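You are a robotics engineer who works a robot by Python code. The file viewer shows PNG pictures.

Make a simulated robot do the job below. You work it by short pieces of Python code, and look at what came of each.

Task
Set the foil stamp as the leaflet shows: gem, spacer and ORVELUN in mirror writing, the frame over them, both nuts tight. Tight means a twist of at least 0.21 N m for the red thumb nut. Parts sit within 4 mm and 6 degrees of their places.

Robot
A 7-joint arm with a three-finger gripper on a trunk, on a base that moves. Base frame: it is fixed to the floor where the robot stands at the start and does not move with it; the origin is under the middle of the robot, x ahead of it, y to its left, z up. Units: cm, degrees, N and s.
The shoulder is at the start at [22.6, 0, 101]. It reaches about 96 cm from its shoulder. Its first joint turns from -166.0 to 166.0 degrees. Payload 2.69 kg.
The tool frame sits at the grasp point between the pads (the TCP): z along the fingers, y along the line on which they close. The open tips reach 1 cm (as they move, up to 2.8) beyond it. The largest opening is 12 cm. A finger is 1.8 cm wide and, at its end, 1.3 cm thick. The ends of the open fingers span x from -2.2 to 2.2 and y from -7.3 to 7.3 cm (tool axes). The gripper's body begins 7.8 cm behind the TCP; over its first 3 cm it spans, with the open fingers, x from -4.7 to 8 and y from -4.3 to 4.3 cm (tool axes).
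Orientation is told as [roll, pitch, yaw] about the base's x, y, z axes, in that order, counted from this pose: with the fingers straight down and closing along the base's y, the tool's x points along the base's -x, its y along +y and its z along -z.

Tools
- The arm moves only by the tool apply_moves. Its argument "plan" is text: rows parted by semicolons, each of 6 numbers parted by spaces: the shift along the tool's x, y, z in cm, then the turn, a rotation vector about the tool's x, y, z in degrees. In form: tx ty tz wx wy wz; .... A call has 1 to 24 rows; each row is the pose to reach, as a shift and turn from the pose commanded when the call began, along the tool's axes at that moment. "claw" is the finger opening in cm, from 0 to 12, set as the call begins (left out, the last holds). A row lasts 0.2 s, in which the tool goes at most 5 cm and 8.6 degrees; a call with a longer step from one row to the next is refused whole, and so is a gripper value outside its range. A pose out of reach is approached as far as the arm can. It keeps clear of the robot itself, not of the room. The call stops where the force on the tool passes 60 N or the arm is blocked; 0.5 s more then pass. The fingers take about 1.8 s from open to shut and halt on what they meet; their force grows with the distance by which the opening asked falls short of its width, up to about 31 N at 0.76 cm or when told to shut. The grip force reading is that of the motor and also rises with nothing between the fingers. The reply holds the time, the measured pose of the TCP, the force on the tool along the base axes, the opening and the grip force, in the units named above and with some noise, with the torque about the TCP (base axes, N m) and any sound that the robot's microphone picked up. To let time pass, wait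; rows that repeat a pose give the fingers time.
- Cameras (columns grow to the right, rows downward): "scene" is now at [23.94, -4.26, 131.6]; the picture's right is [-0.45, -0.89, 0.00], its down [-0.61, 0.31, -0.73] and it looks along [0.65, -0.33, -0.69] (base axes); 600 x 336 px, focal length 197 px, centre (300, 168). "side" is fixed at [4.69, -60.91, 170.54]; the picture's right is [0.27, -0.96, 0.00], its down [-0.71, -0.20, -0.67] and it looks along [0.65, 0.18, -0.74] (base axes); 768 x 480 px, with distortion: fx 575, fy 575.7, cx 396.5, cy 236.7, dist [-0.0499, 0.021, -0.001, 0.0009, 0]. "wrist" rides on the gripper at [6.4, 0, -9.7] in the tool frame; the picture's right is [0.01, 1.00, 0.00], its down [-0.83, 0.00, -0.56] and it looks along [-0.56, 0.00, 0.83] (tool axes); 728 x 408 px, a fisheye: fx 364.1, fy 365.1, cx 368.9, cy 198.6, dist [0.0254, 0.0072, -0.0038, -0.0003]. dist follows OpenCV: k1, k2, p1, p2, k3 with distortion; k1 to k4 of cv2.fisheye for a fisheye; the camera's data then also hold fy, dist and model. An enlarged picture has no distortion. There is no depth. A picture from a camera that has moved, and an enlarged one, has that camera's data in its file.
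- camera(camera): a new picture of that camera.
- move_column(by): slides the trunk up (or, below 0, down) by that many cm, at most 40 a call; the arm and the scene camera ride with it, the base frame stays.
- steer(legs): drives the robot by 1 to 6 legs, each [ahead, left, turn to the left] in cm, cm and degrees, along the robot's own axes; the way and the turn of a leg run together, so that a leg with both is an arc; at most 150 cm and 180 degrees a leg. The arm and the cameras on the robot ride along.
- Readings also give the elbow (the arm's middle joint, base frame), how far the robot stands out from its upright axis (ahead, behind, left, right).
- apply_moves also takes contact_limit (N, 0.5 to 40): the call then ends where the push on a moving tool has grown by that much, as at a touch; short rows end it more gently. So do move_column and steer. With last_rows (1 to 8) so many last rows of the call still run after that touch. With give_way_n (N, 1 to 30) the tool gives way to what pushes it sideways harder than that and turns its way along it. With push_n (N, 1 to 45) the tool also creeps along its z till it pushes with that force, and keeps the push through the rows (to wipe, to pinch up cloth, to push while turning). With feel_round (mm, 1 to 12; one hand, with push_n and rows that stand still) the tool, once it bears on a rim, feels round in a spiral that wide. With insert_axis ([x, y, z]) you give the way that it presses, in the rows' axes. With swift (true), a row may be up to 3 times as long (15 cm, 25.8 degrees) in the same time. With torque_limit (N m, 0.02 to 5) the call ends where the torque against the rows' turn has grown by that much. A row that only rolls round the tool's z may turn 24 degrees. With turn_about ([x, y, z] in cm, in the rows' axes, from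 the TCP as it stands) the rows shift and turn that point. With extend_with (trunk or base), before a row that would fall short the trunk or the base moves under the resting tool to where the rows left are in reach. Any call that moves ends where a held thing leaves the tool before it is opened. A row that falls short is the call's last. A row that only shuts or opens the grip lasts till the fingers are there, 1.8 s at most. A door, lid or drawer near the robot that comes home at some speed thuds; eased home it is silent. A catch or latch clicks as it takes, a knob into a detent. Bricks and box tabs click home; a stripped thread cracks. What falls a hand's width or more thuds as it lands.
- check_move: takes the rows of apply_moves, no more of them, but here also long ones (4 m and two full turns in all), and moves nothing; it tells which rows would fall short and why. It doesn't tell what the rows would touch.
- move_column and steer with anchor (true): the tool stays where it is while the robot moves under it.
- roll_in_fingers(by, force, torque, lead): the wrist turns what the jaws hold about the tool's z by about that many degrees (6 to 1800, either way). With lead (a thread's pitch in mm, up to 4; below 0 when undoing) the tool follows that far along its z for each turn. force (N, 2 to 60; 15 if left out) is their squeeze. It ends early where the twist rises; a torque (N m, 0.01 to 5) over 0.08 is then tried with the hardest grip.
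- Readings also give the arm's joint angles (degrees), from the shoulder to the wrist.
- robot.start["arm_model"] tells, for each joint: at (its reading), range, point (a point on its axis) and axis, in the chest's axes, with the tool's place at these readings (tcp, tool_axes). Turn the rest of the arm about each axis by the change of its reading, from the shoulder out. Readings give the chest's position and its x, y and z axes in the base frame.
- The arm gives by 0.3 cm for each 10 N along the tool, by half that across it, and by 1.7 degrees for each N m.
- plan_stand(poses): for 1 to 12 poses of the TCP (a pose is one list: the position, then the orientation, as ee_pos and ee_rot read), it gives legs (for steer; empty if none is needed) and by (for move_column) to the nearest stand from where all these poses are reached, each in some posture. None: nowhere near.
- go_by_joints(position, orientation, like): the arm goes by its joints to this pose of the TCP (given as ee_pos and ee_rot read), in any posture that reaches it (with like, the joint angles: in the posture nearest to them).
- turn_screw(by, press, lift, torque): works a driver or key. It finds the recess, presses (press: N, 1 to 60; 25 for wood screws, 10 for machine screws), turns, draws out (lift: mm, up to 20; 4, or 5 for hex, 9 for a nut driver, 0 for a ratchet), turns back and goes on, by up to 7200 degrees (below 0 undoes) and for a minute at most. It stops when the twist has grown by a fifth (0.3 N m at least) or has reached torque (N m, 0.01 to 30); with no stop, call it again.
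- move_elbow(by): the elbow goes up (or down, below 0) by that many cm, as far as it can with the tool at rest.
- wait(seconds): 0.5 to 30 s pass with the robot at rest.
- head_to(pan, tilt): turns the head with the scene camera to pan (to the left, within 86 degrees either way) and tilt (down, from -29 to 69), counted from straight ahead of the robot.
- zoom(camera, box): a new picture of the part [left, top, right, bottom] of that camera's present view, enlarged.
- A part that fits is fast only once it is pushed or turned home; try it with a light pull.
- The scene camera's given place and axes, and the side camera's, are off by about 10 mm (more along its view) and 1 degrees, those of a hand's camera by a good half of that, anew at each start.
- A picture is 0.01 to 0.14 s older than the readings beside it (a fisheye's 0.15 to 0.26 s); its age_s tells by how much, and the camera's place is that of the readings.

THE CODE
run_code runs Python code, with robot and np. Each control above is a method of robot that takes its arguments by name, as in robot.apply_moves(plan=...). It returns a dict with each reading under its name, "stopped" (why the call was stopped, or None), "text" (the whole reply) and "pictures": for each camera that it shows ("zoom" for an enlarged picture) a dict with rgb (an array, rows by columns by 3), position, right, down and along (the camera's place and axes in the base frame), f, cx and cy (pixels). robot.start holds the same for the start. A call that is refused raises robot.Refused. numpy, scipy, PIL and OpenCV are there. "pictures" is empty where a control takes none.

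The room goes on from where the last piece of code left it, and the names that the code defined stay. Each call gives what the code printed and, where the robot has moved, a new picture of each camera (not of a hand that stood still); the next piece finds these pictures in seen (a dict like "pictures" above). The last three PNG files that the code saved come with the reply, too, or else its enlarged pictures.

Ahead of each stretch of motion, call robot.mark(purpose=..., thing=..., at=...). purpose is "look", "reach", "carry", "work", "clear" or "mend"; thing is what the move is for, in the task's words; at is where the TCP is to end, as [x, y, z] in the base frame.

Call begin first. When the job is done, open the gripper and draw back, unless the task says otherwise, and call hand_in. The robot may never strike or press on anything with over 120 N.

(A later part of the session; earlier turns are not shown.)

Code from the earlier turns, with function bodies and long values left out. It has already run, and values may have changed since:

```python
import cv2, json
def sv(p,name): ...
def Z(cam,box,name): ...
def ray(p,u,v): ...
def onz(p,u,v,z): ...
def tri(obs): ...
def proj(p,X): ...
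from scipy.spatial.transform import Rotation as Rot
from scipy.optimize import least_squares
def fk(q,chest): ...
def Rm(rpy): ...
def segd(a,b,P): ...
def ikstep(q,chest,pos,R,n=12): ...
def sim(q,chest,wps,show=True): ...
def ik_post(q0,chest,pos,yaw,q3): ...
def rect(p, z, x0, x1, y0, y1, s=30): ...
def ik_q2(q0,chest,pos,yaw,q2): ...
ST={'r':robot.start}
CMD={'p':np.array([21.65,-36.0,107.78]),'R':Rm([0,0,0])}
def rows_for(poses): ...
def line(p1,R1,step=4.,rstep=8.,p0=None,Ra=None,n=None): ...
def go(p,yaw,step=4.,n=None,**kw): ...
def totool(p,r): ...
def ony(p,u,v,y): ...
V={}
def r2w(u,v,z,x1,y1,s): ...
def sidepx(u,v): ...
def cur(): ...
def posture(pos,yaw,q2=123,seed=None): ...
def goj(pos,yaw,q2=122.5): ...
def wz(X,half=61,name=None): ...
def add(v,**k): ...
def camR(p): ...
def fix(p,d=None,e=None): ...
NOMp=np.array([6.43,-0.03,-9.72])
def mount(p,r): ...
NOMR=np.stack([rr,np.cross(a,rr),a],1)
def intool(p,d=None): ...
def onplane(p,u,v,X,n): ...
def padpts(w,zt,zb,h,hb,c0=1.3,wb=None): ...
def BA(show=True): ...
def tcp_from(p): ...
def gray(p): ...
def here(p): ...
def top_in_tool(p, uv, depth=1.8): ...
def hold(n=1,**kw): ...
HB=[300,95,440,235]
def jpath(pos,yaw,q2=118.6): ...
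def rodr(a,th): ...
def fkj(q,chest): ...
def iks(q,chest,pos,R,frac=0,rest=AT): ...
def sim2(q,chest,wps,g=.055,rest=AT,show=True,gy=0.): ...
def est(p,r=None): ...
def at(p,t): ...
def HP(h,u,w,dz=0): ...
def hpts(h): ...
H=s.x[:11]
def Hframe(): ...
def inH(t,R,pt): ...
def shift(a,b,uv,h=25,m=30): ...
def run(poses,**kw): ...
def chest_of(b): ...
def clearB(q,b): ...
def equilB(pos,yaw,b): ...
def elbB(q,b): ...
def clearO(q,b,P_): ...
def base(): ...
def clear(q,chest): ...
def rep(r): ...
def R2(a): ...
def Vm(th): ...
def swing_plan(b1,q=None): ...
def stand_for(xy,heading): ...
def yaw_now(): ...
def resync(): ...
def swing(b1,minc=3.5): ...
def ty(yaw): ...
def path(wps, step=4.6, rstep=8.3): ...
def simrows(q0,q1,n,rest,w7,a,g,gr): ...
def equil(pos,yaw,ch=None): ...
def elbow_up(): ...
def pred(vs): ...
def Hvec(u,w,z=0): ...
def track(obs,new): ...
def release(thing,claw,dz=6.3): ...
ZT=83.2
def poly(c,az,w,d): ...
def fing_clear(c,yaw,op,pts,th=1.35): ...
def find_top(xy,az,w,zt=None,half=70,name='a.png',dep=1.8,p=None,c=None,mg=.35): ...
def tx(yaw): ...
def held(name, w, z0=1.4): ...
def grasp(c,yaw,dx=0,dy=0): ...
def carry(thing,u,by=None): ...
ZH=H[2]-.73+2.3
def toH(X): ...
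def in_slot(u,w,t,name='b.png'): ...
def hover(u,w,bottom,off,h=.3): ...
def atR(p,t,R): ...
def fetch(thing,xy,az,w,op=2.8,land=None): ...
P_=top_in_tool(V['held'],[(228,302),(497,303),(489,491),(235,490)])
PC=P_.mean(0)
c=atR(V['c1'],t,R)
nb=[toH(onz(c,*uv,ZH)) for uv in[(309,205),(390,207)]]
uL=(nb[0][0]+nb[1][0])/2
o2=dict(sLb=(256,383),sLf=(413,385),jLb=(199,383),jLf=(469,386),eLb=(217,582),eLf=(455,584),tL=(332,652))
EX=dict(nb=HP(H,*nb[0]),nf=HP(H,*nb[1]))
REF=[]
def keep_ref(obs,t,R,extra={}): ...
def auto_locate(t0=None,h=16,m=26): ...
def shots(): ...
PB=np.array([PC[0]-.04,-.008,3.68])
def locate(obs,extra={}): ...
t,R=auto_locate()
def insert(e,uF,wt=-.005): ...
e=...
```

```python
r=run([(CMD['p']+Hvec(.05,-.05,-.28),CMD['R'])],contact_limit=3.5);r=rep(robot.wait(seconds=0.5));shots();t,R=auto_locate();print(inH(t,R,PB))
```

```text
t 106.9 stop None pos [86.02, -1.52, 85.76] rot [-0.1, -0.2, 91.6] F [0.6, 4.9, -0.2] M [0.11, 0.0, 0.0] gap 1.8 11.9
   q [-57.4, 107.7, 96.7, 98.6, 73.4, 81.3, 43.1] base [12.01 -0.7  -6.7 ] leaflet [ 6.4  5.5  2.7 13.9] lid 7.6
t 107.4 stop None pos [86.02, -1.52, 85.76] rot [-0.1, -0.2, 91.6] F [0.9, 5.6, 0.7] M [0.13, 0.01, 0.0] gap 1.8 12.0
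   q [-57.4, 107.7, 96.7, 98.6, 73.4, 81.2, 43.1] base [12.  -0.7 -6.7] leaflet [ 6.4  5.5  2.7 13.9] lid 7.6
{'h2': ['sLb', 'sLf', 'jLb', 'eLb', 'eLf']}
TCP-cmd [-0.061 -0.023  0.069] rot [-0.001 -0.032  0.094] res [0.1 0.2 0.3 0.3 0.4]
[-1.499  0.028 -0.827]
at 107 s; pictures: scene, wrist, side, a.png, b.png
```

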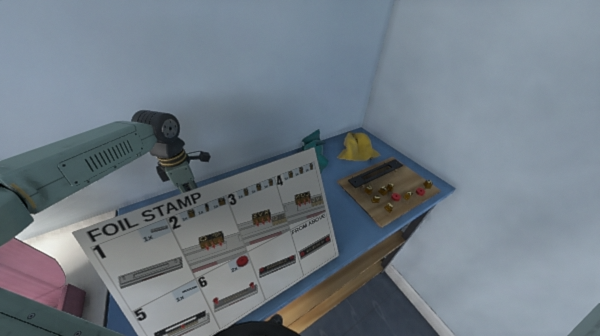

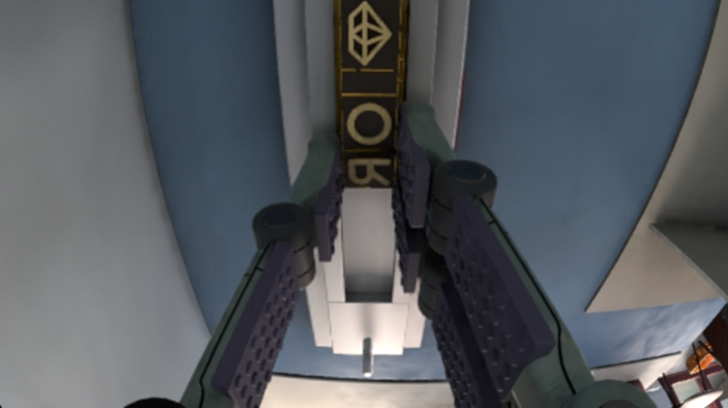

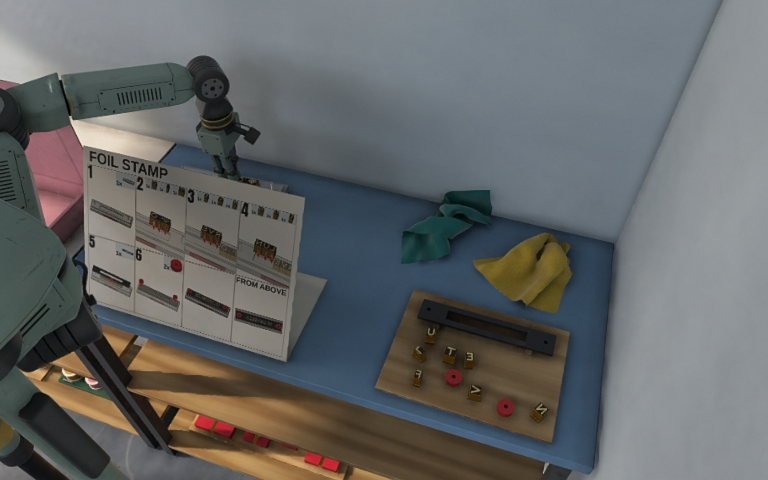

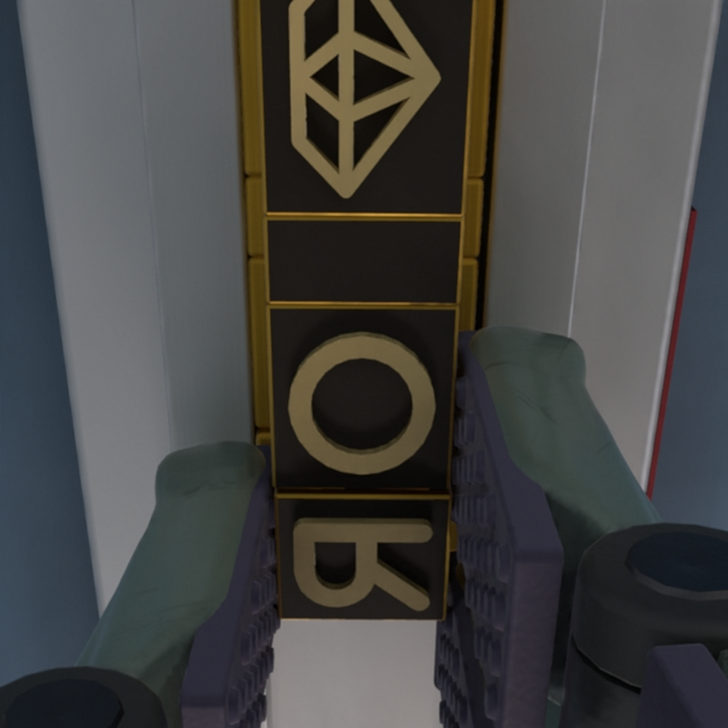

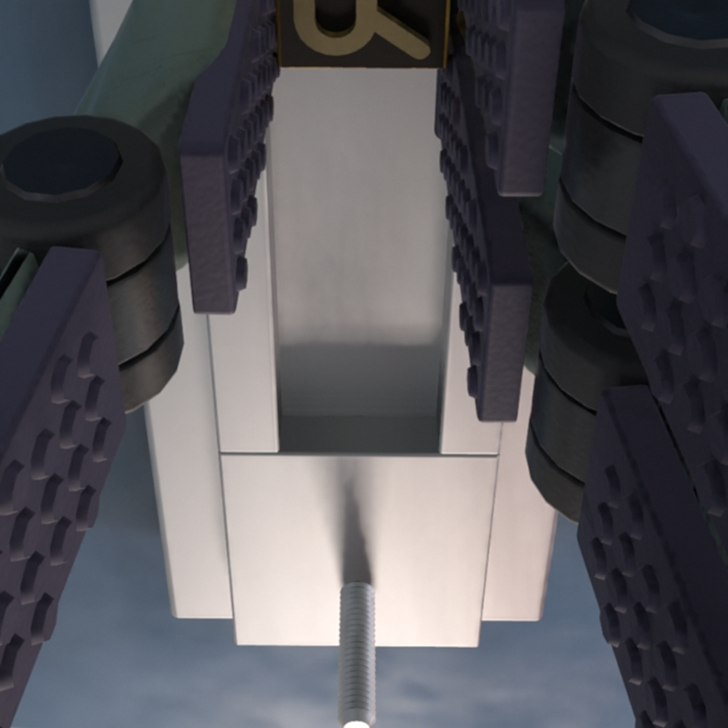

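```python
def release(thing,claw,dz=6.0):
    p=CMD['p']+[0,0,dz];robot.mark(purpose='clear',thing=thing,at=[float(x) for x in p])
    run([(CMD['p'],CMD['R']),(CMD['p']+[0,0,1.8],CMD['R']),(p,CMD['R'])],claw=claw)
    r=elbow_up();Z('wrist',[280,0,460,180],'c.png');return r
r=release('letter R',2.8)
PV=fetch('letter V',[51.0,-62.28],91.7,1.7,op=2.5,land=[56,-63])
```

```text
t 109.9 stop None pos [85.84, -1.96, 91.52] rot [-0.1, -0.3, 91.6] F [0.4, -0.5, 0.0] M [-0.01, -0.01, 0.01] gap 2.75 0.0
   q [-57.6, 108.8, 89.4, 96.6, 71.4, 88.7, 43.2] base [12.  -0.7 -6.7] leaflet [ 7.   6.1  4.6 13.8] lid 9.4
t 110.9 stop None pos [85.85, -1.99, 91.53] rot [-0.2, -0.3, 91.6] F [0.1, 0.0, 0.5] M [-0.02, -0.01, 0.02] gap 2.75 0.0
   q [-55.8, 123.6, 103.5, 96.6, 57.1, 75.3, 49.7] base [12.  -0.7 -6.7] leaflet [11.3 10.9  9.1 13.7] lid 14.9
[ -1.641 -16.518 -45.   ] [ 6.617  5.117  7.449 24.693]
leg [ -5.481 -20.563] -38.3 clr [11.045  9.891  6.499  5.796] tcp [[86.0, -1.5], [83.5, -15.2], [79.1, -28.4], [72.9, -40.9], [65.2, -52.5], [56.0, -63.0]]
steer None
t 114.0 stop None pos [55.17, -63.88, 91.58] rot [-0.1, 0.0, 52.9] F [0.0, 0.7, -0.2] M [0.02, 0.0, 0.0] gap 2.75 0.1
   q [-56.0, 123.4, 103.3, 96.5, 57.1, 75.4, 49.8] base [ -2.5  -16.37 -45.  ] leaflet [18.9 17.4 17.1 25.8] lid 56.3
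t 117.6 stop None pos [51.04, -62.35, 86.44] rot [0.2, 0.2, -178.1] F [0.2, -0.4, 1.2] M [0.0, 0.03, -0.01] gap 2.45 0.1
   q [-61.0, 107.1, 92.5, 107.9, 74.6, 82.5, -92.7] base [ -2.5  -16.37 -45.  ] leaflet [11.5 10.  10.7 24.5] lid 49.4
t 118.1 stop None pos [51.04, -62.35, 86.44] rot [0.1, 0.2, -178.2] F [0.2, -1.4, 0.5] M [0.01, 0.01, -0.01] gap 2.45 0.0
   q [-61.0, 107.1, 92.5, 107.9, 74.5, 82.5, -92.5] base [ -2.5  -16.37 -45.  ] leaflet [11.5 10.  10.7 24.5] lid 49.4
top [ 51.136 -62.218] az 91.7 w 1.61 d 1.70
at 118 s; pictures: scene, wrist, side, c.png, a.png, b.png
```

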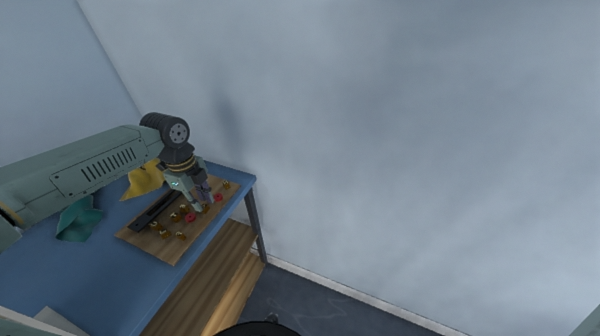

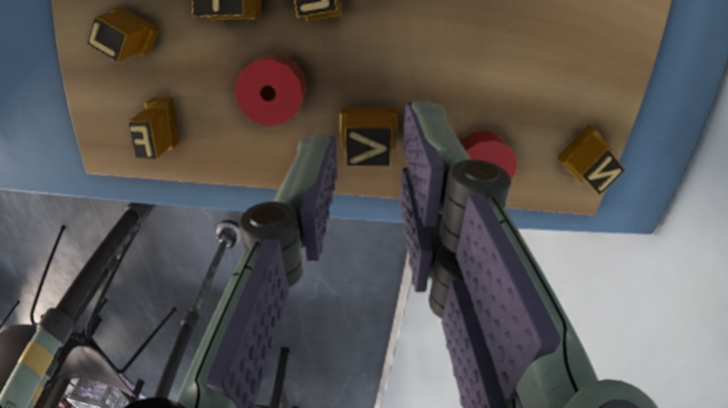

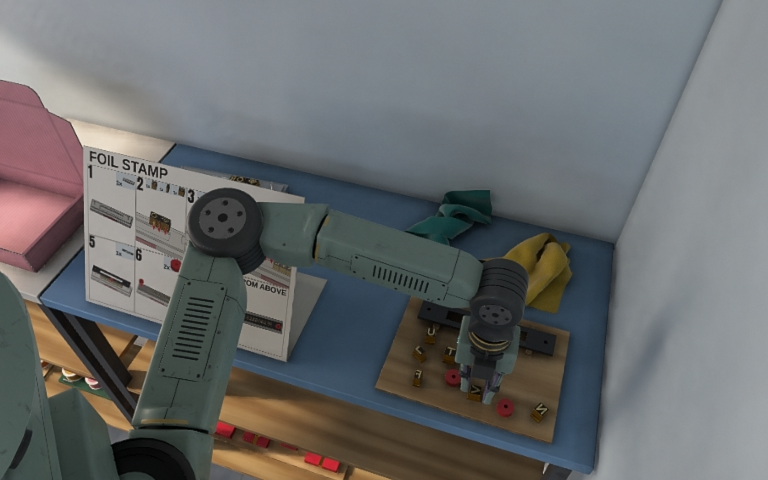

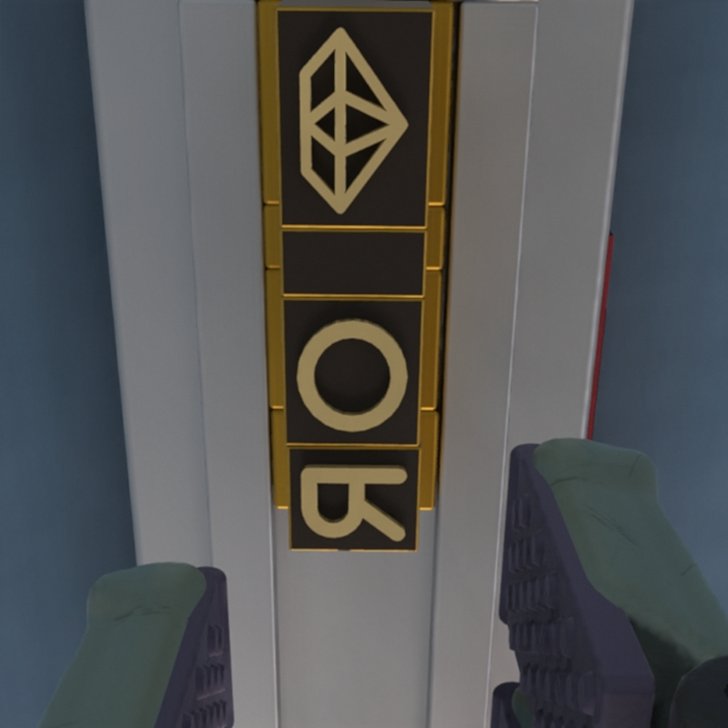

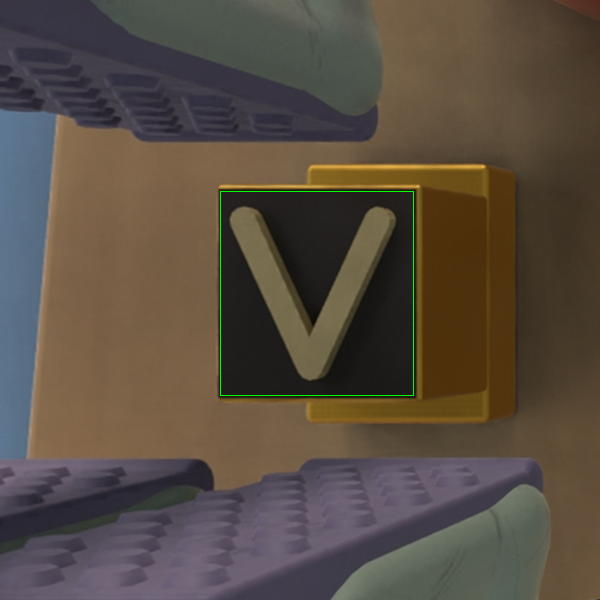

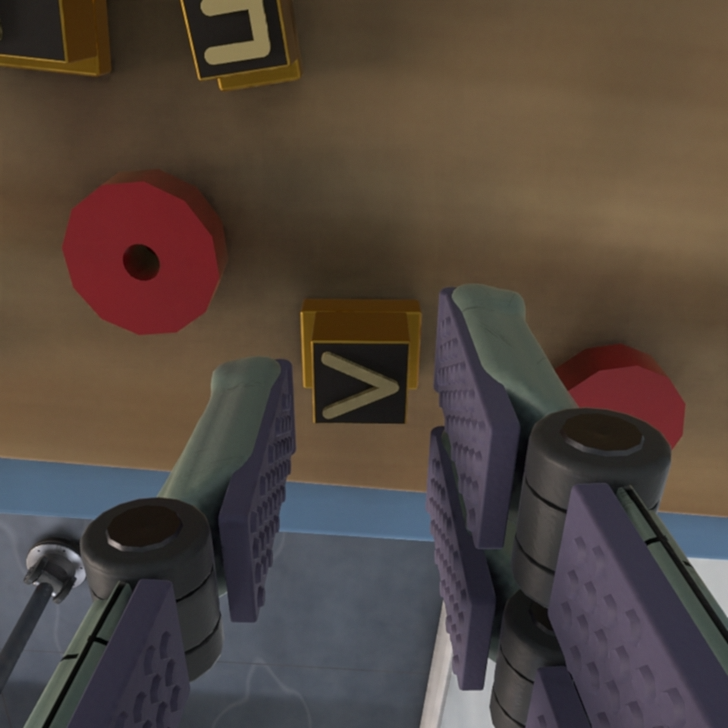

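```python
p=robot.zoom(camera='wrist',box=[220,0,520,300])['pictures']['zoom'];c=here(p)
NL=onz(c,141,262,82.47);vs=np.array([onz(c,*uv,82.47) for uv in[(63,253),(71,215),(97,188),(135,182),(174,194),(219,268),(213,302),(186,326),(150,334)]]);print(NL,np.linalg.norm(vs-NL,axis=1))
a,b=onz(c,199,80,ZT),onz(c,291,66,ZT);d=a-b;azE=np.degrees(np.arctan2(d[1],d[0]))-90;Ec=(a+b)[:2]/2+.9*np.array([np.cos(np.radians(azE)),np.sin(np.radians(azE))]);print(Ec,azE)
ring=NL[:2]+1.4*np.array([[np.cos(x),np.sin(x)] for x in np.linspace(0,6.3,100)])
print('V',fing_clear(PV[0]-.1*tx(181.7),181.7,2.5,ring),'E',fing_clear(Ec,azE+90,2.25,ring),fing_clear(Ec+.1*tx(azE+90),azE+90,2.25,ring))
assert min(fing_clear(PV[0]-.1*tx(181.7),181.7,2.5,ring))>.1
r=grasp(PV[0],181.7,-.07,0)
V['held']=Z('wrist',HB,'c.png')
r=carry('letter V',0.9)
```

```text
[ 53.061 -58.174  82.47 ] [1.387 1.368 1.384 1.371 1.395 1.405 1.432 1.38  1.374]
[ 57.091 -60.136] 9.734900910137227
V (np.float64(0.46), np.float64(3.84)) E (np.float64(3.66), np.float64(-0.12)) (np.float64(3.7), np.float64(-0.08))
t 119.4 stop None pos [51.02, -62.3, 84.72] rot [0.0, 0.2, -178.3] F [0.7, -0.5, -1.0] M [-0.03, -0.04, -0.04] gap 2.45 0.0
   q [-60.9, 106.0, 94.2, 108.5, 76.1, 81.1, -92.9] base [ -2.5  -16.37 -45.  ] leaflet [10.9  9.4 10.1 24.4] lid 49.1
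t 120.2 stop None pos [51.02, -62.31, 84.71] rot [0.1, 0.2, -178.3] F [0.7, 0.3, 0.2] M [-0.03, 0.03, -0.02] gap 1.77 11.6
   q [-60.9, 106.0, 94.2, 108.5, 76.1, 81.1, -92.9] base [ -2.5  -16.37 -45.  ] leaflet [10.9  9.4 10.1 24.4] lid 49.1
t 120.7 stop None pos [51.02, -62.31, 84.71] rot [0.1, 0.2, -178.3] F [0.1, 0.2, 0.4] M [-0.02, 0.0, -0.02] gap 1.77 11.9
   q [-60.9, 106.0, 94.2, 108.5, 76.1, 81.1, -92.9] base [ -2.5  -16.37 -45.  ] leaflet [10.9  9.4 10.1 24.4] lid 49.1
carry point [ 57.161 -60.205]
t 124.6 stop None pos [57.22, -60.4, 91.6] rot [0.1, 0.3, 53.7] F [0.2, 0.5, -0.8] M [-0.01, 0.02, -0.02] gap 1.77 11.7
   q [-62.1, 100.4, 81.8, 97.0, 78.3, 96.7, 44.9] base [ -2.5  -16.37 -45.  ] leaflet [ 9.3  7.8  7.5 22.1] lid 47.7
t 125.9 stop None pos [57.24, -60.48, 91.65] rot [0.1, 0.0, 53.4] F [0.6, 0.2, -0.7] M [0.02, 0.02, 0.01] gap 1.77 11.5
   q [-61.0, 123.4, 102.8, 97.1, 57.2, 75.5, 53.7] base [ -2.5  -16.37 -45.  ] leaflet [19.3 17.8 15.6 22.1] lid 54.3
leg [ 6.131 19.959] 38.0 clr [12.371 10.989  5.975  4.273] tcp [[57.2, -60.2], [66.0, -49.7], [73.3, -38.2], [79.1, -25.8], [83.2, -12.7], [85.5, 0.8]]
steer None
t 128.7 stop None pos [85.64, 0.74, 91.62] rot [0.2, 0.0, 91.4] F [-0.1, -1.2, 0.2] M [-0.02, 0.01, 0.0] gap 1.77 11.3
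   q [-61.1, 123.3, 102.7, 97.1, 57.3, 75.7, 53.6] base [11.98 -1.47 -7.2 ] leaflet [12.4 11.9  8.6 13.1] lid 14.1
c1 {'sLb': (310, 502), 'sLf': (394, 503), 'jLb': (279, 502), 'jLf': (425, 503), 'eLb': (288, 630), 'eLf': (417, 630), 'tL': (351, 646), 'fLb': (311, 489), 'fLf': (393, 489)}
at 129 s; pictures: scene, wrist, side, c.png, a.png
```

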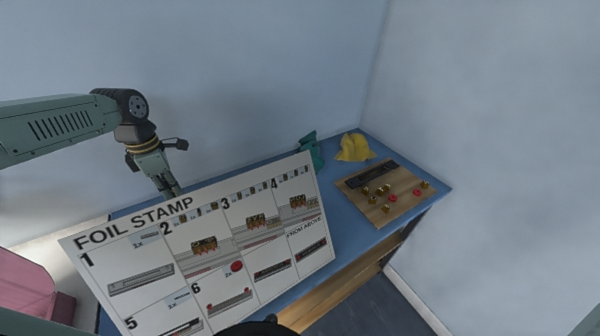

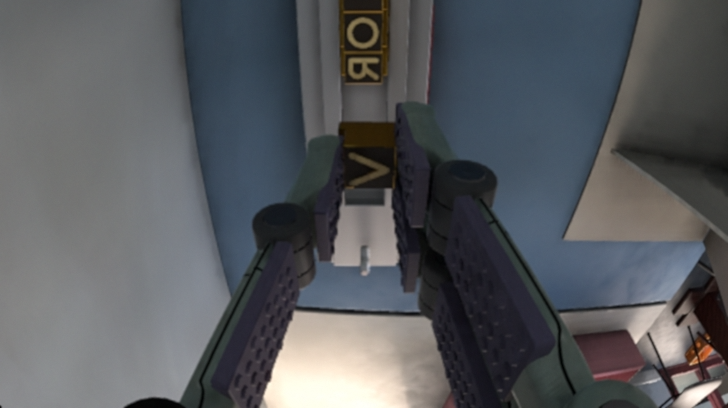

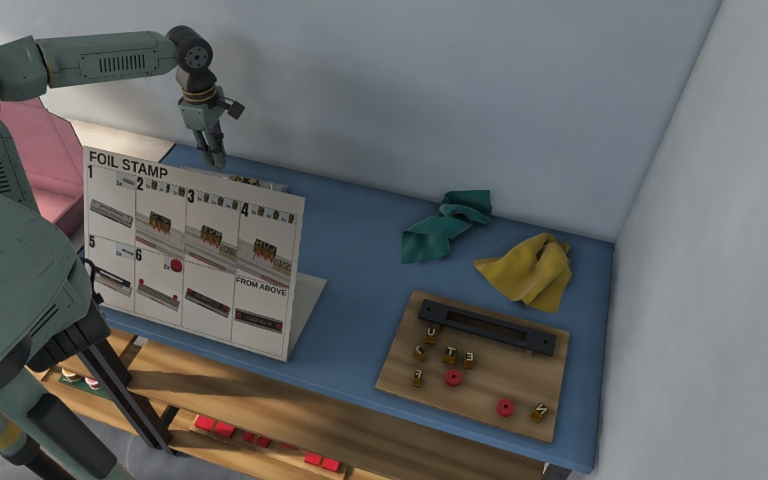

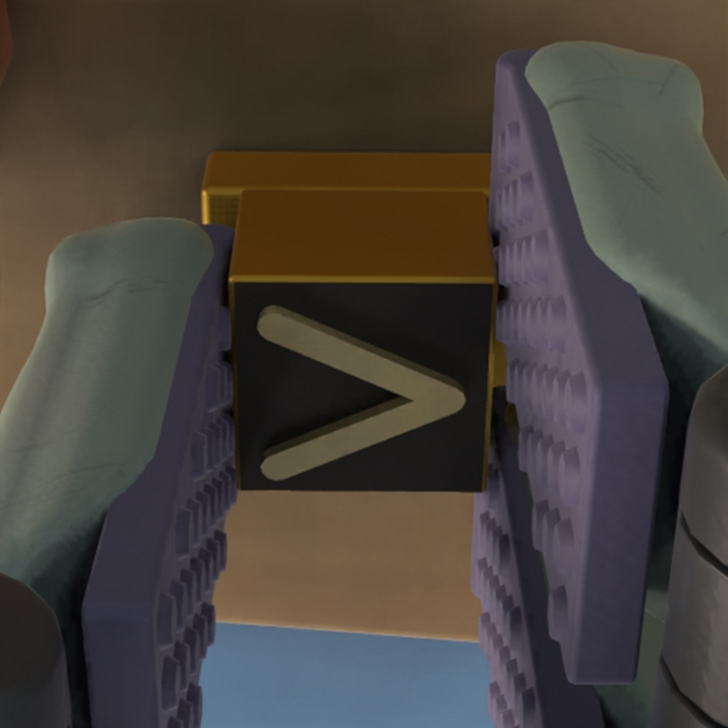

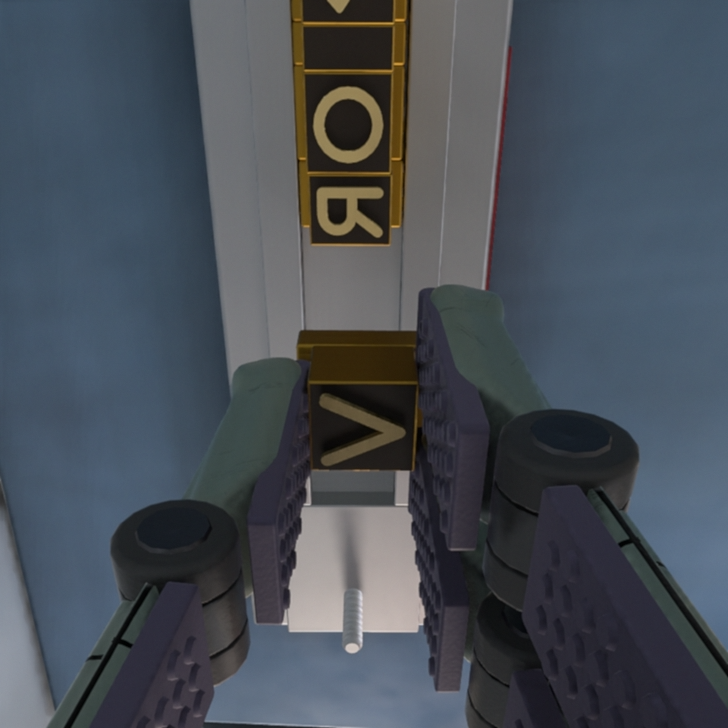

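```python
def approach(heldc,c1o,nbc,mc,w,gap=.5):
    global PB,uL,WP
    P_=top_in_tool(V['held'],heldc);PC=P_.mean(0)
    c=intool(V['held']);z0=.5*PC[2]+.5*1.3;x0=np.mean([onz(c,*uv,z0)[0] for uv in heldc[:2]])
    PB=np.array([x0-w/2+.015,-.008,z0+2.28]);WP=w;print('PB',PB)
    t,R=locate({'c1':c1o});c=atR(V['c1'],t,R);nb=[toH(onz(c,*uv,ZH)) for uv in nbc];print(nb);uL=(nb[0][0]+nb[1][0])/2
    REF[:]=[x for x in REF if x[0]=='h2']+[('h1','m%d'%i,c,onz(c,*uv,ZH)) for i,uv in enumerate(mc)]
    ST['off']=t-CMD['p'];hover(uL+gap+w/2+PB[0],-.17,PB[2],ST['off'],h=.38);ST['off']=ST['off']+[-.1,0,0]
    t,R=auto_locate();e=inH(t,R,PB);print(e);return e
def centre(e,gap=.25):
    run([(CMD['p']+Hvec(uL+gap+WP/2-e[0],-e[1]-.02,.22-e[2]),CMD['R'])]);rep(robot.wait(seconds=0.5));shots()
    t,R=auto_locate();e=inH(t,R,PB);print(e,'gap',e[0]-WP/2-uL);return e
e=approach([(229,278),(495,281),(487,491),(237,490)],dict(sLb=(311,505),sLf=(395,505),eLb=(289,631),eLf=(418,632),tL=(352,648)),[(311,244),(390,245)],[(307,172),(390,173)],1.7)
if abs(e[1])<.5 and .05<e[2]<.6:e=centre(e)
```

```text
centre [ 0.146 -0.012  1.475] width 1.6755918819012376 ang -0.05172753095099194 -0.4986469656838631
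PB [ 0.191 -0.008  3.668]
TCP-cmd [ 0.028 -0.095  0.012] rot [ 0.003 -0.024 -0.   ] res [0.3 0.1 0.4 0.2 0.4]
[array([-0.839,  0.898,  1.57 ]), array([-0.824, -0.858,  1.57 ])]
t 130.0 stop None pos [85.78, 0.51, 86.75] rot [0.2, 0.0, 91.4] F [-0.1, -0.1, -0.2] M [0.01, -0.01, 0.0] gap 1.77 12.0
   q [-61.3, 113.0, 99.7, 98.9, 68.2, 77.8, 48.4] base [11.99 -1.47 -7.2 ] leaflet [ 9.   8.1  4.  13.3] lid 9.3
t 130.5 stop None pos [85.78, 0.51, 86.76] rot [0.2, -0.1, 91.4] F [0.3, 0.3, -1.3] M [-0.02, -0.01, -0.04] gap 1.77 12.0
   q [-61.3, 113.0, 99.8, 98.9, 68.2, 77.8, 48.4] base [11.99 -1.47 -7.2 ] leaflet [ 9.   8.1  4.  13.3] lid 9.3
h1 {}
h2 {'sLb': (267, 298), 'sLf': (430, 299), 'jLb': (207, 298), 'jLf': (489, 299), 'eLb': (227, 514), 'eLf': (471, 515), 'tL': (347, 577), 'fLb': (270, 266), 'fLf': (427, 267)}
{'h2': ['sLb', 'sLf', 'eLb', 'eLf', 'tL']}
TCP-cmd [ 0.099 -0.237 -0.067] rot [-0.022 -0.016  0.062] res [0.5 0.1 0.1 0.4 0. ]
[ 0.373 -0.104  0.301]
t 131.0 stop None pos [85.89, 0.29, 86.83] rot [0.2, -0.1, 91.4] F [-0.4, 0.9, -0.4] M [0.0, 0.03, -0.02] gap 1.77 12.4
   q [-61.3, 111.6, 98.6, 98.8, 69.5, 79.0, 47.7] base [11.99 -1.47 -7.2 ] leaflet [ 8.6  7.7  3.7 13.3] lid 8.8
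t 131.5 stop None pos [85.87, 0.29, 86.83] rot [0.2, -0.1, 91.4] F [-0.3, 0.5, -0.1] M [-0.01, 0.04, -0.01] gap 1.77 12.1
   q [-61.3, 111.6, 98.6, 98.8, 69.5, 79.0, 47.7] base [11.99 -1.47 -7.2 ] leaflet [ 8.6  7.7  3.7 13.3] lid 8.8
{'h2': ['sLb', 'sLf', 'eLb', 'eLf', 'tL']}
TCP-cmd [ 0.057 -0.251 -0.006] rot [ 0.011 -0.027  0.057] res [0.4 0.2 0.3 0.2 0.1]
[ 0.25  -0.063  0.281] gap 0.23183288259072732
at 132 s; pictures: scene, wrist, side, a.png, b.png
```

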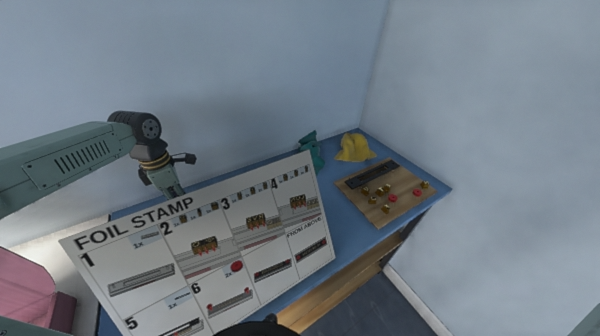

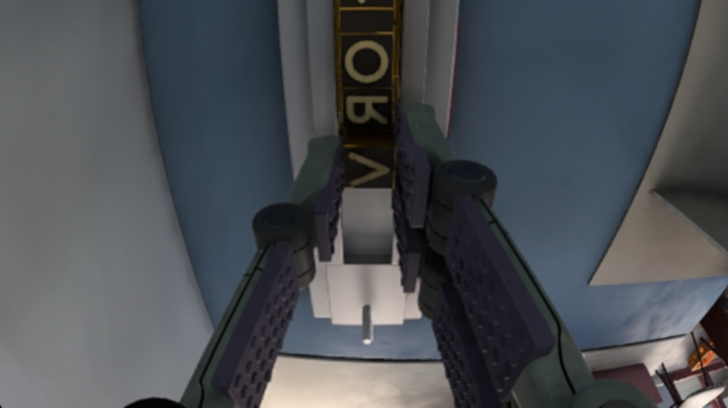

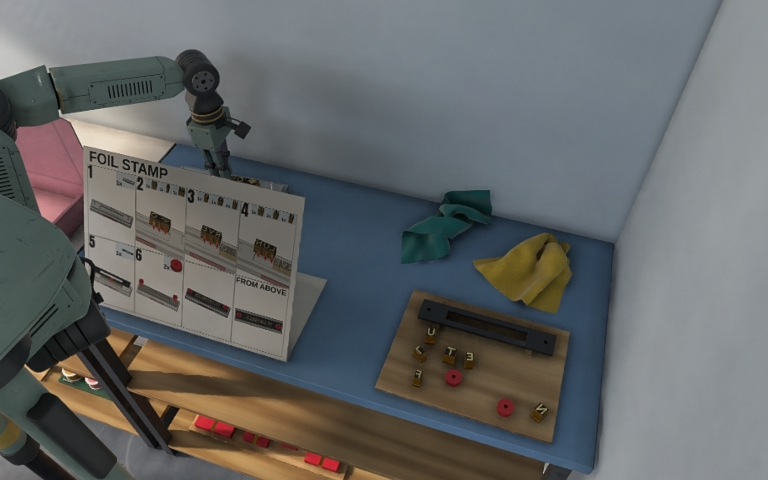

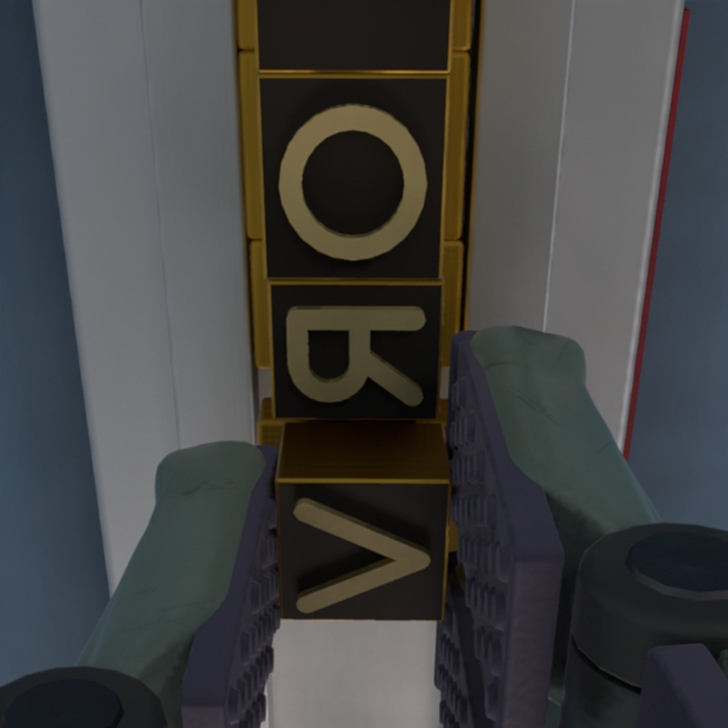

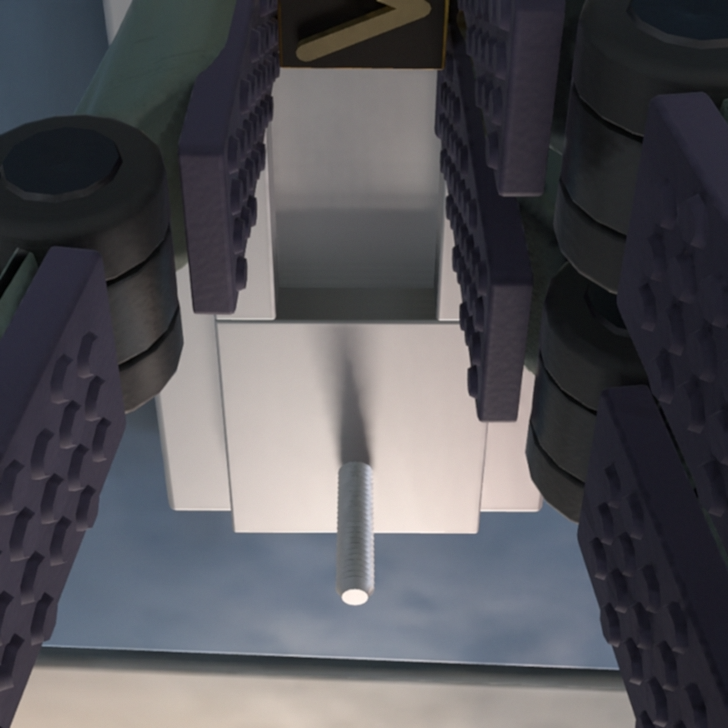

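```python
def insert(e,uF,wt=-.01):
    p=CMD['p']+Hvec(0,wt-e[1]);R_=CMD['R'];zf=-.73-e[2]
    r=run([(p,R_),(p+Hvec(0,0,zf+.15),R_),(p+Hvec(uF-e[0],0,zf-.02),R_)],contact_limit=3.5)
    rep(robot.wait(seconds=0.5));shots();t,R=auto_locate();e=inH(t,R,PB);print('piece',e,'gap',e[0]-WP/2-uL);return r,e
r,e=insert(e,uL+WP/2)
```

```text
t 132.6 stop None pos [85.91, 0.2, 85.72] rot [0.2, -0.1, 91.4] F [0.8, 0.0, -0.4] M [-0.01, -0.01, 0.0] gap 1.77 11.4
   q [-61.4, 107.6, 96.5, 99.1, 73.4, 81.3, 46.2] base [11.99 -1.47 -7.2 ] leaflet [ 7.6  6.7  2.4 13.4] lid 7.3
t 133.1 stop None pos [85.91, 0.2, 85.72] rot [0.2, 0.0, 91.4] F [1.3, -0.8, -0.6] M [-0.01, -0.06, 0.01] gap 1.77 11.8
   q [-61.5, 107.7, 96.5, 99.2, 73.4, 81.2, 46.2] base [11.99 -1.47 -7.2 ] leaflet [ 7.7  6.7  2.4 13.3] lid 7.3
{'h2': ['sLb', 'sLf', 'jLb', 'eLb', 'eLf', 'tL']}
TCP-cmd [ 0.036 -0.196  0.019] rot [0.017 0.015 0.026] res [0.2 0.1 0.1 0.2 0.2 0.1]
piece [ 0.076 -0.022 -0.725] gap 0.057366675500288955
at 133 s; pictures: scene, wrist, side, a.png, b.png
```

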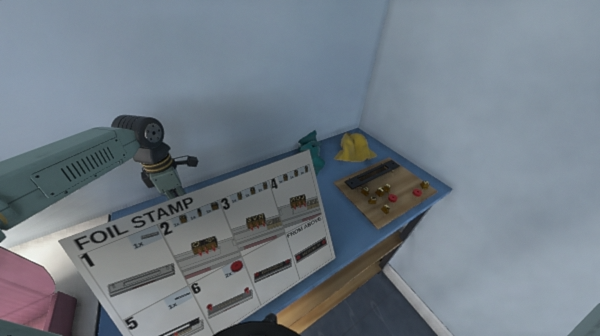

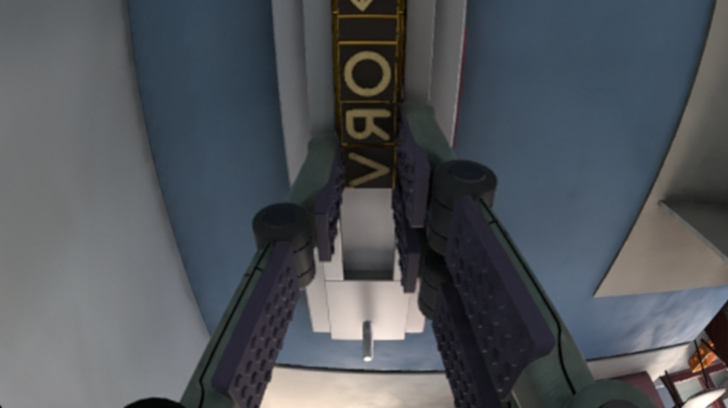

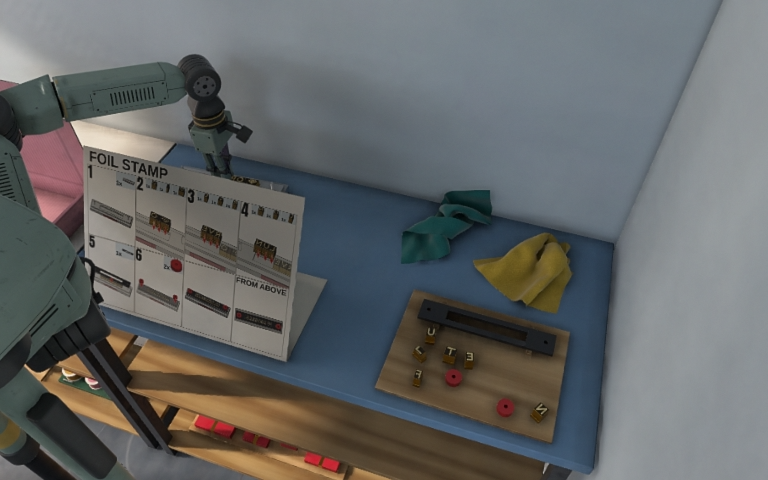

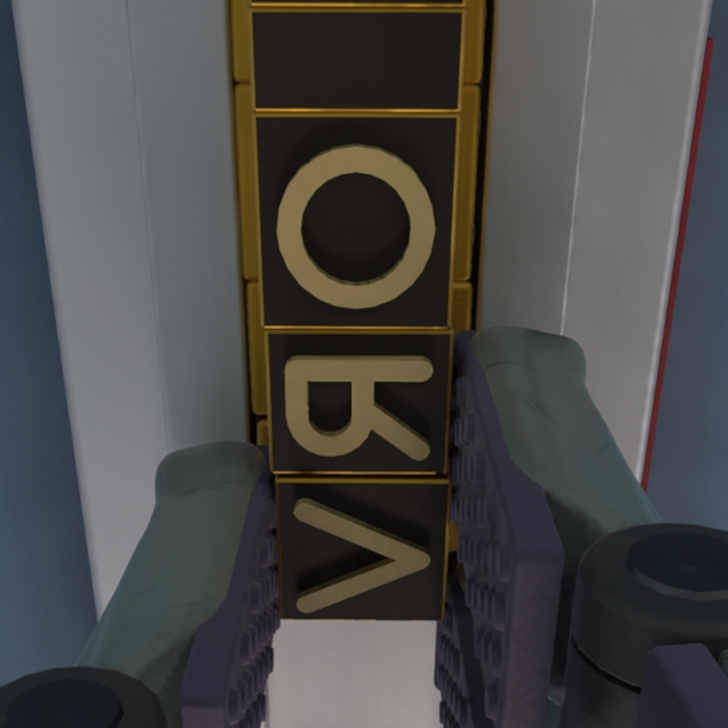

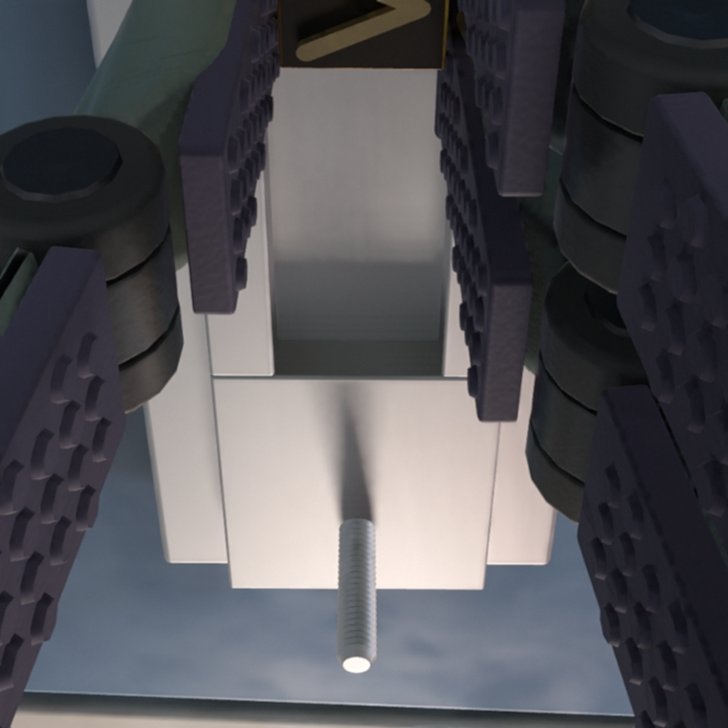

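```python
r=release('letter V',2.7)
PE=fetch('letter E',[56.98,-60.2],10,1.4,op=2.3,land=[57.3,-62])
```

```text
t 134.6 stop None pos [85.94, 0.21, 91.63] rot [0.1, -0.1, 91.3] F [0.5, -0.5, 0.4] M [-0.02, 0.02, 0.01] gap 2.65 0.0
   q [-62.0, 108.6, 89.1, 96.7, 71.4, 88.8, 46.9] base [11.99 -1.47 -7.2 ] leaflet [ 8.3  7.4  4.5 13.4] lid 8.8
t 135.7 stop None pos [85.96, 0.2, 91.6] rot [0.1, 0.0, 91.3] F [0.1, 0.2, 0.2] M [-0.03, -0.03, 0.0] gap 2.65 0.0
   q [-60.3, 123.2, 103.0, 96.7, 57.3, 75.6, 53.3] base [11.99 -1.47 -7.2 ] leaflet [12.1 11.6  8.7 13.4] lid 14.2
[ -2.191 -18.182 -45.   ] [ 7.777  6.277  5.61  22.262]
leg [ -5.482 -21.637] -37.8 clr [11.725 10.406  6.273  5.469] tcp [[85.9, 0.4], [83.6, -13.4], [79.5, -26.7], [73.7, -39.4], [66.2, -51.3], [57.3, -62.0]]
steer None
t 138.8 stop None pos [56.35, -62.98, 91.62] rot [0.2, 0.0, 52.5] F [0.4, 0.0, 0.0] M [0.0, -0.03, 0.0] gap 2.65 0.1
   q [-60.3, 123.1, 102.9, 96.6, 57.4, 75.7, 53.4] base [ -2.37 -17.78 -45.7 ] leaflet [19.  17.5 16.5 24.7] lid 56.0
t 141.2 stop None pos [57.18, -60.07, 86.39] rot [0.2, 0.0, 99.9] F [0.3, 0.6, -0.3] M [-0.03, -0.01, -0.02] gap 2.27 0.0
   q [-65.9, 107.2, 94.6, 100.8, 73.7, 82.5, 1.0] base [ -2.37 -17.78 -45.7 ] leaflet [12.  10.5  8.5 21.8] lid 48.9
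t 141.7 stop None pos [57.17, -60.08, 86.41] rot [0.2, 0.0, 99.9] F [0.5, -0.1, -0.2] M [0.01, -0.01, 0.01] gap 2.27 0.1
   q [-65.9, 107.2, 94.6, 100.8, 73.7, 82.5, 1.1] base [ -2.37 -17.78 -45.7 ] leaflet [12.  10.5  8.5 21.8] lid 48.9
top [ 56.848 -60.364] az 10.4 w 1.33 d 1.71
at 142 s; pictures: scene, wrist, side, c.png, a.png, b.png
```

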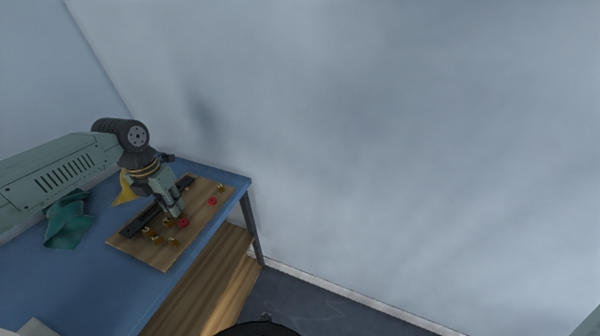

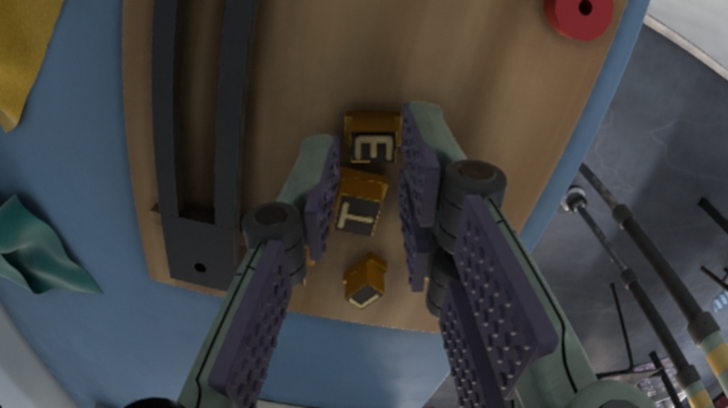

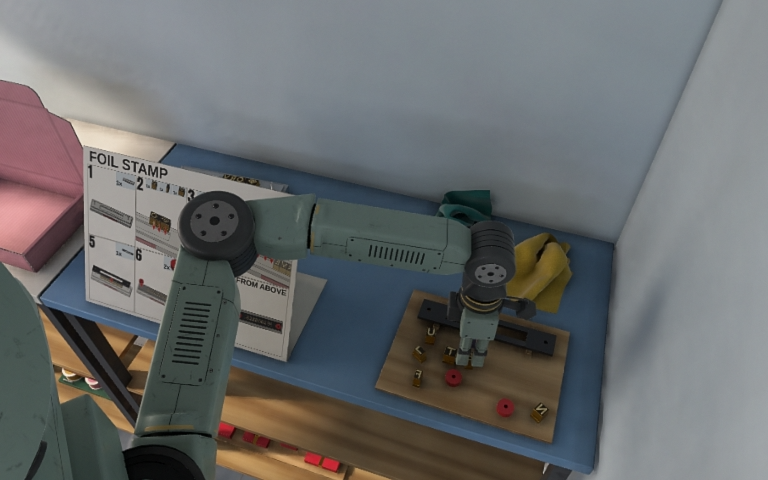

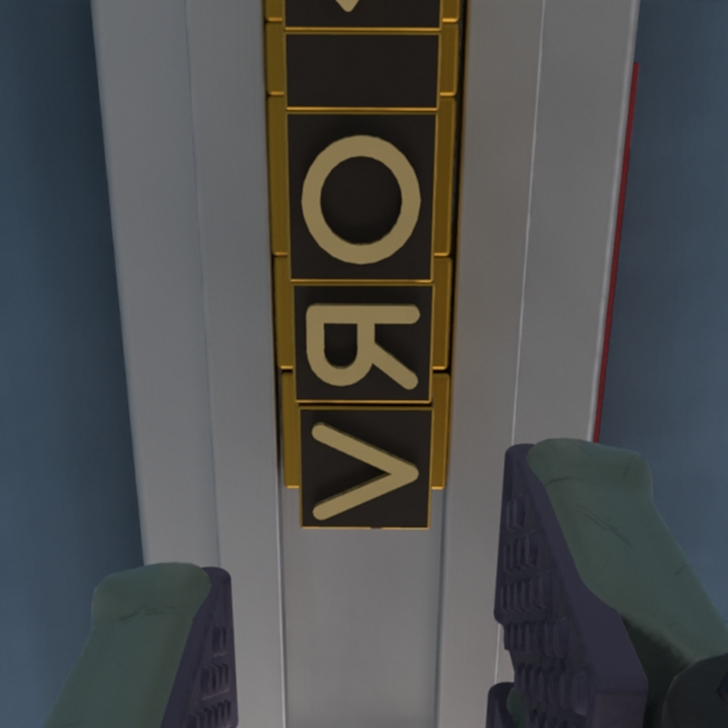

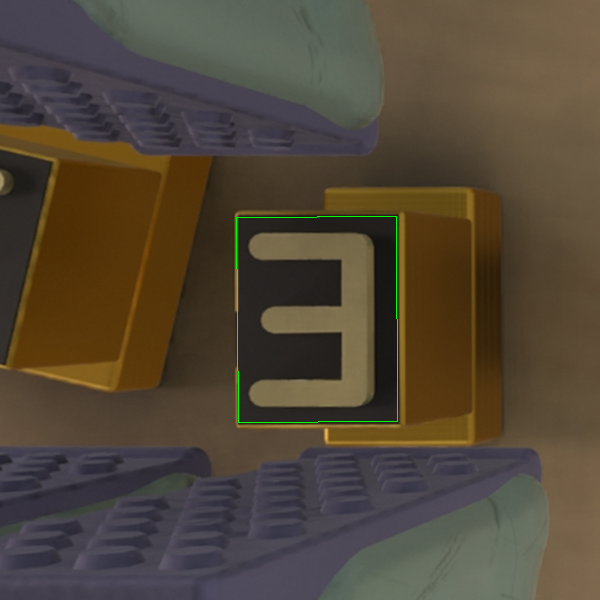

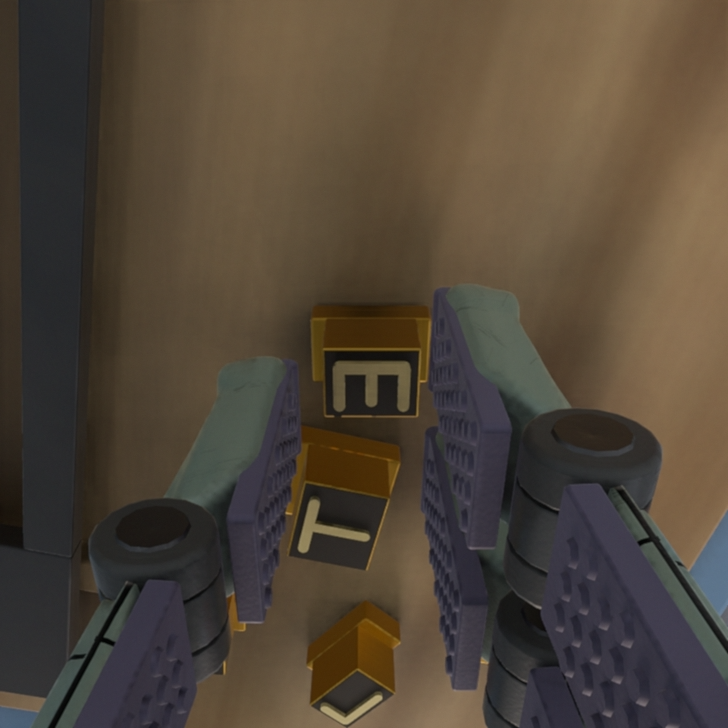

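```python
r=grasp(PE[0],100.3,0.0,-.12)
V['held']=Z('wrist',HB,'c.png');z=Z('side',[400,320,520,395],'b.png')
```

```text
t 142.9 stop None pos [57.12, -60.17, 84.59] rot [0.3, -0.1, 100.4] F [-0.4, -0.5, 0.1] M [0.0, -0.01, 0.01] gap 2.27 0.0
   q [-65.4, 106.0, 96.2, 101.0, 75.1, 81.1, 0.1] base [ -2.37 -17.78 -45.7 ] leaflet [11.4  9.9  7.9 22. ] lid 48.8
t 143.4 stop None pos [57.12, -60.17, 84.59] rot [0.3, -0.1, 100.4] F [0.2, 0.5, 0.2] M [0.05, 0.02, 0.01] gap 1.8 9.0
   q [-65.4, 106.0, 96.2, 101.0, 75.1, 81.1, 0.1] base [ -2.37 -17.78 -45.7 ] leaflet [11.4  9.9  7.9 22. ] lid 48.8
t 144.0 stop None pos [57.12, -60.17, 84.59] rot [0.3, -0.1, 100.4] F [0.2, 0.4, 0.6] M [0.01, -0.01, -0.01] gap 1.8 12.1
   q [-65.4, 106.0, 96.2, 101.0, 75.1, 81.1, 0.1] base [ -2.37 -17.78 -45.7 ] leaflet [11.4  9.9  7.9 22. ] lid 48.8
at 144 s; pictures: scene, wrist, side, c.png, b.png
```

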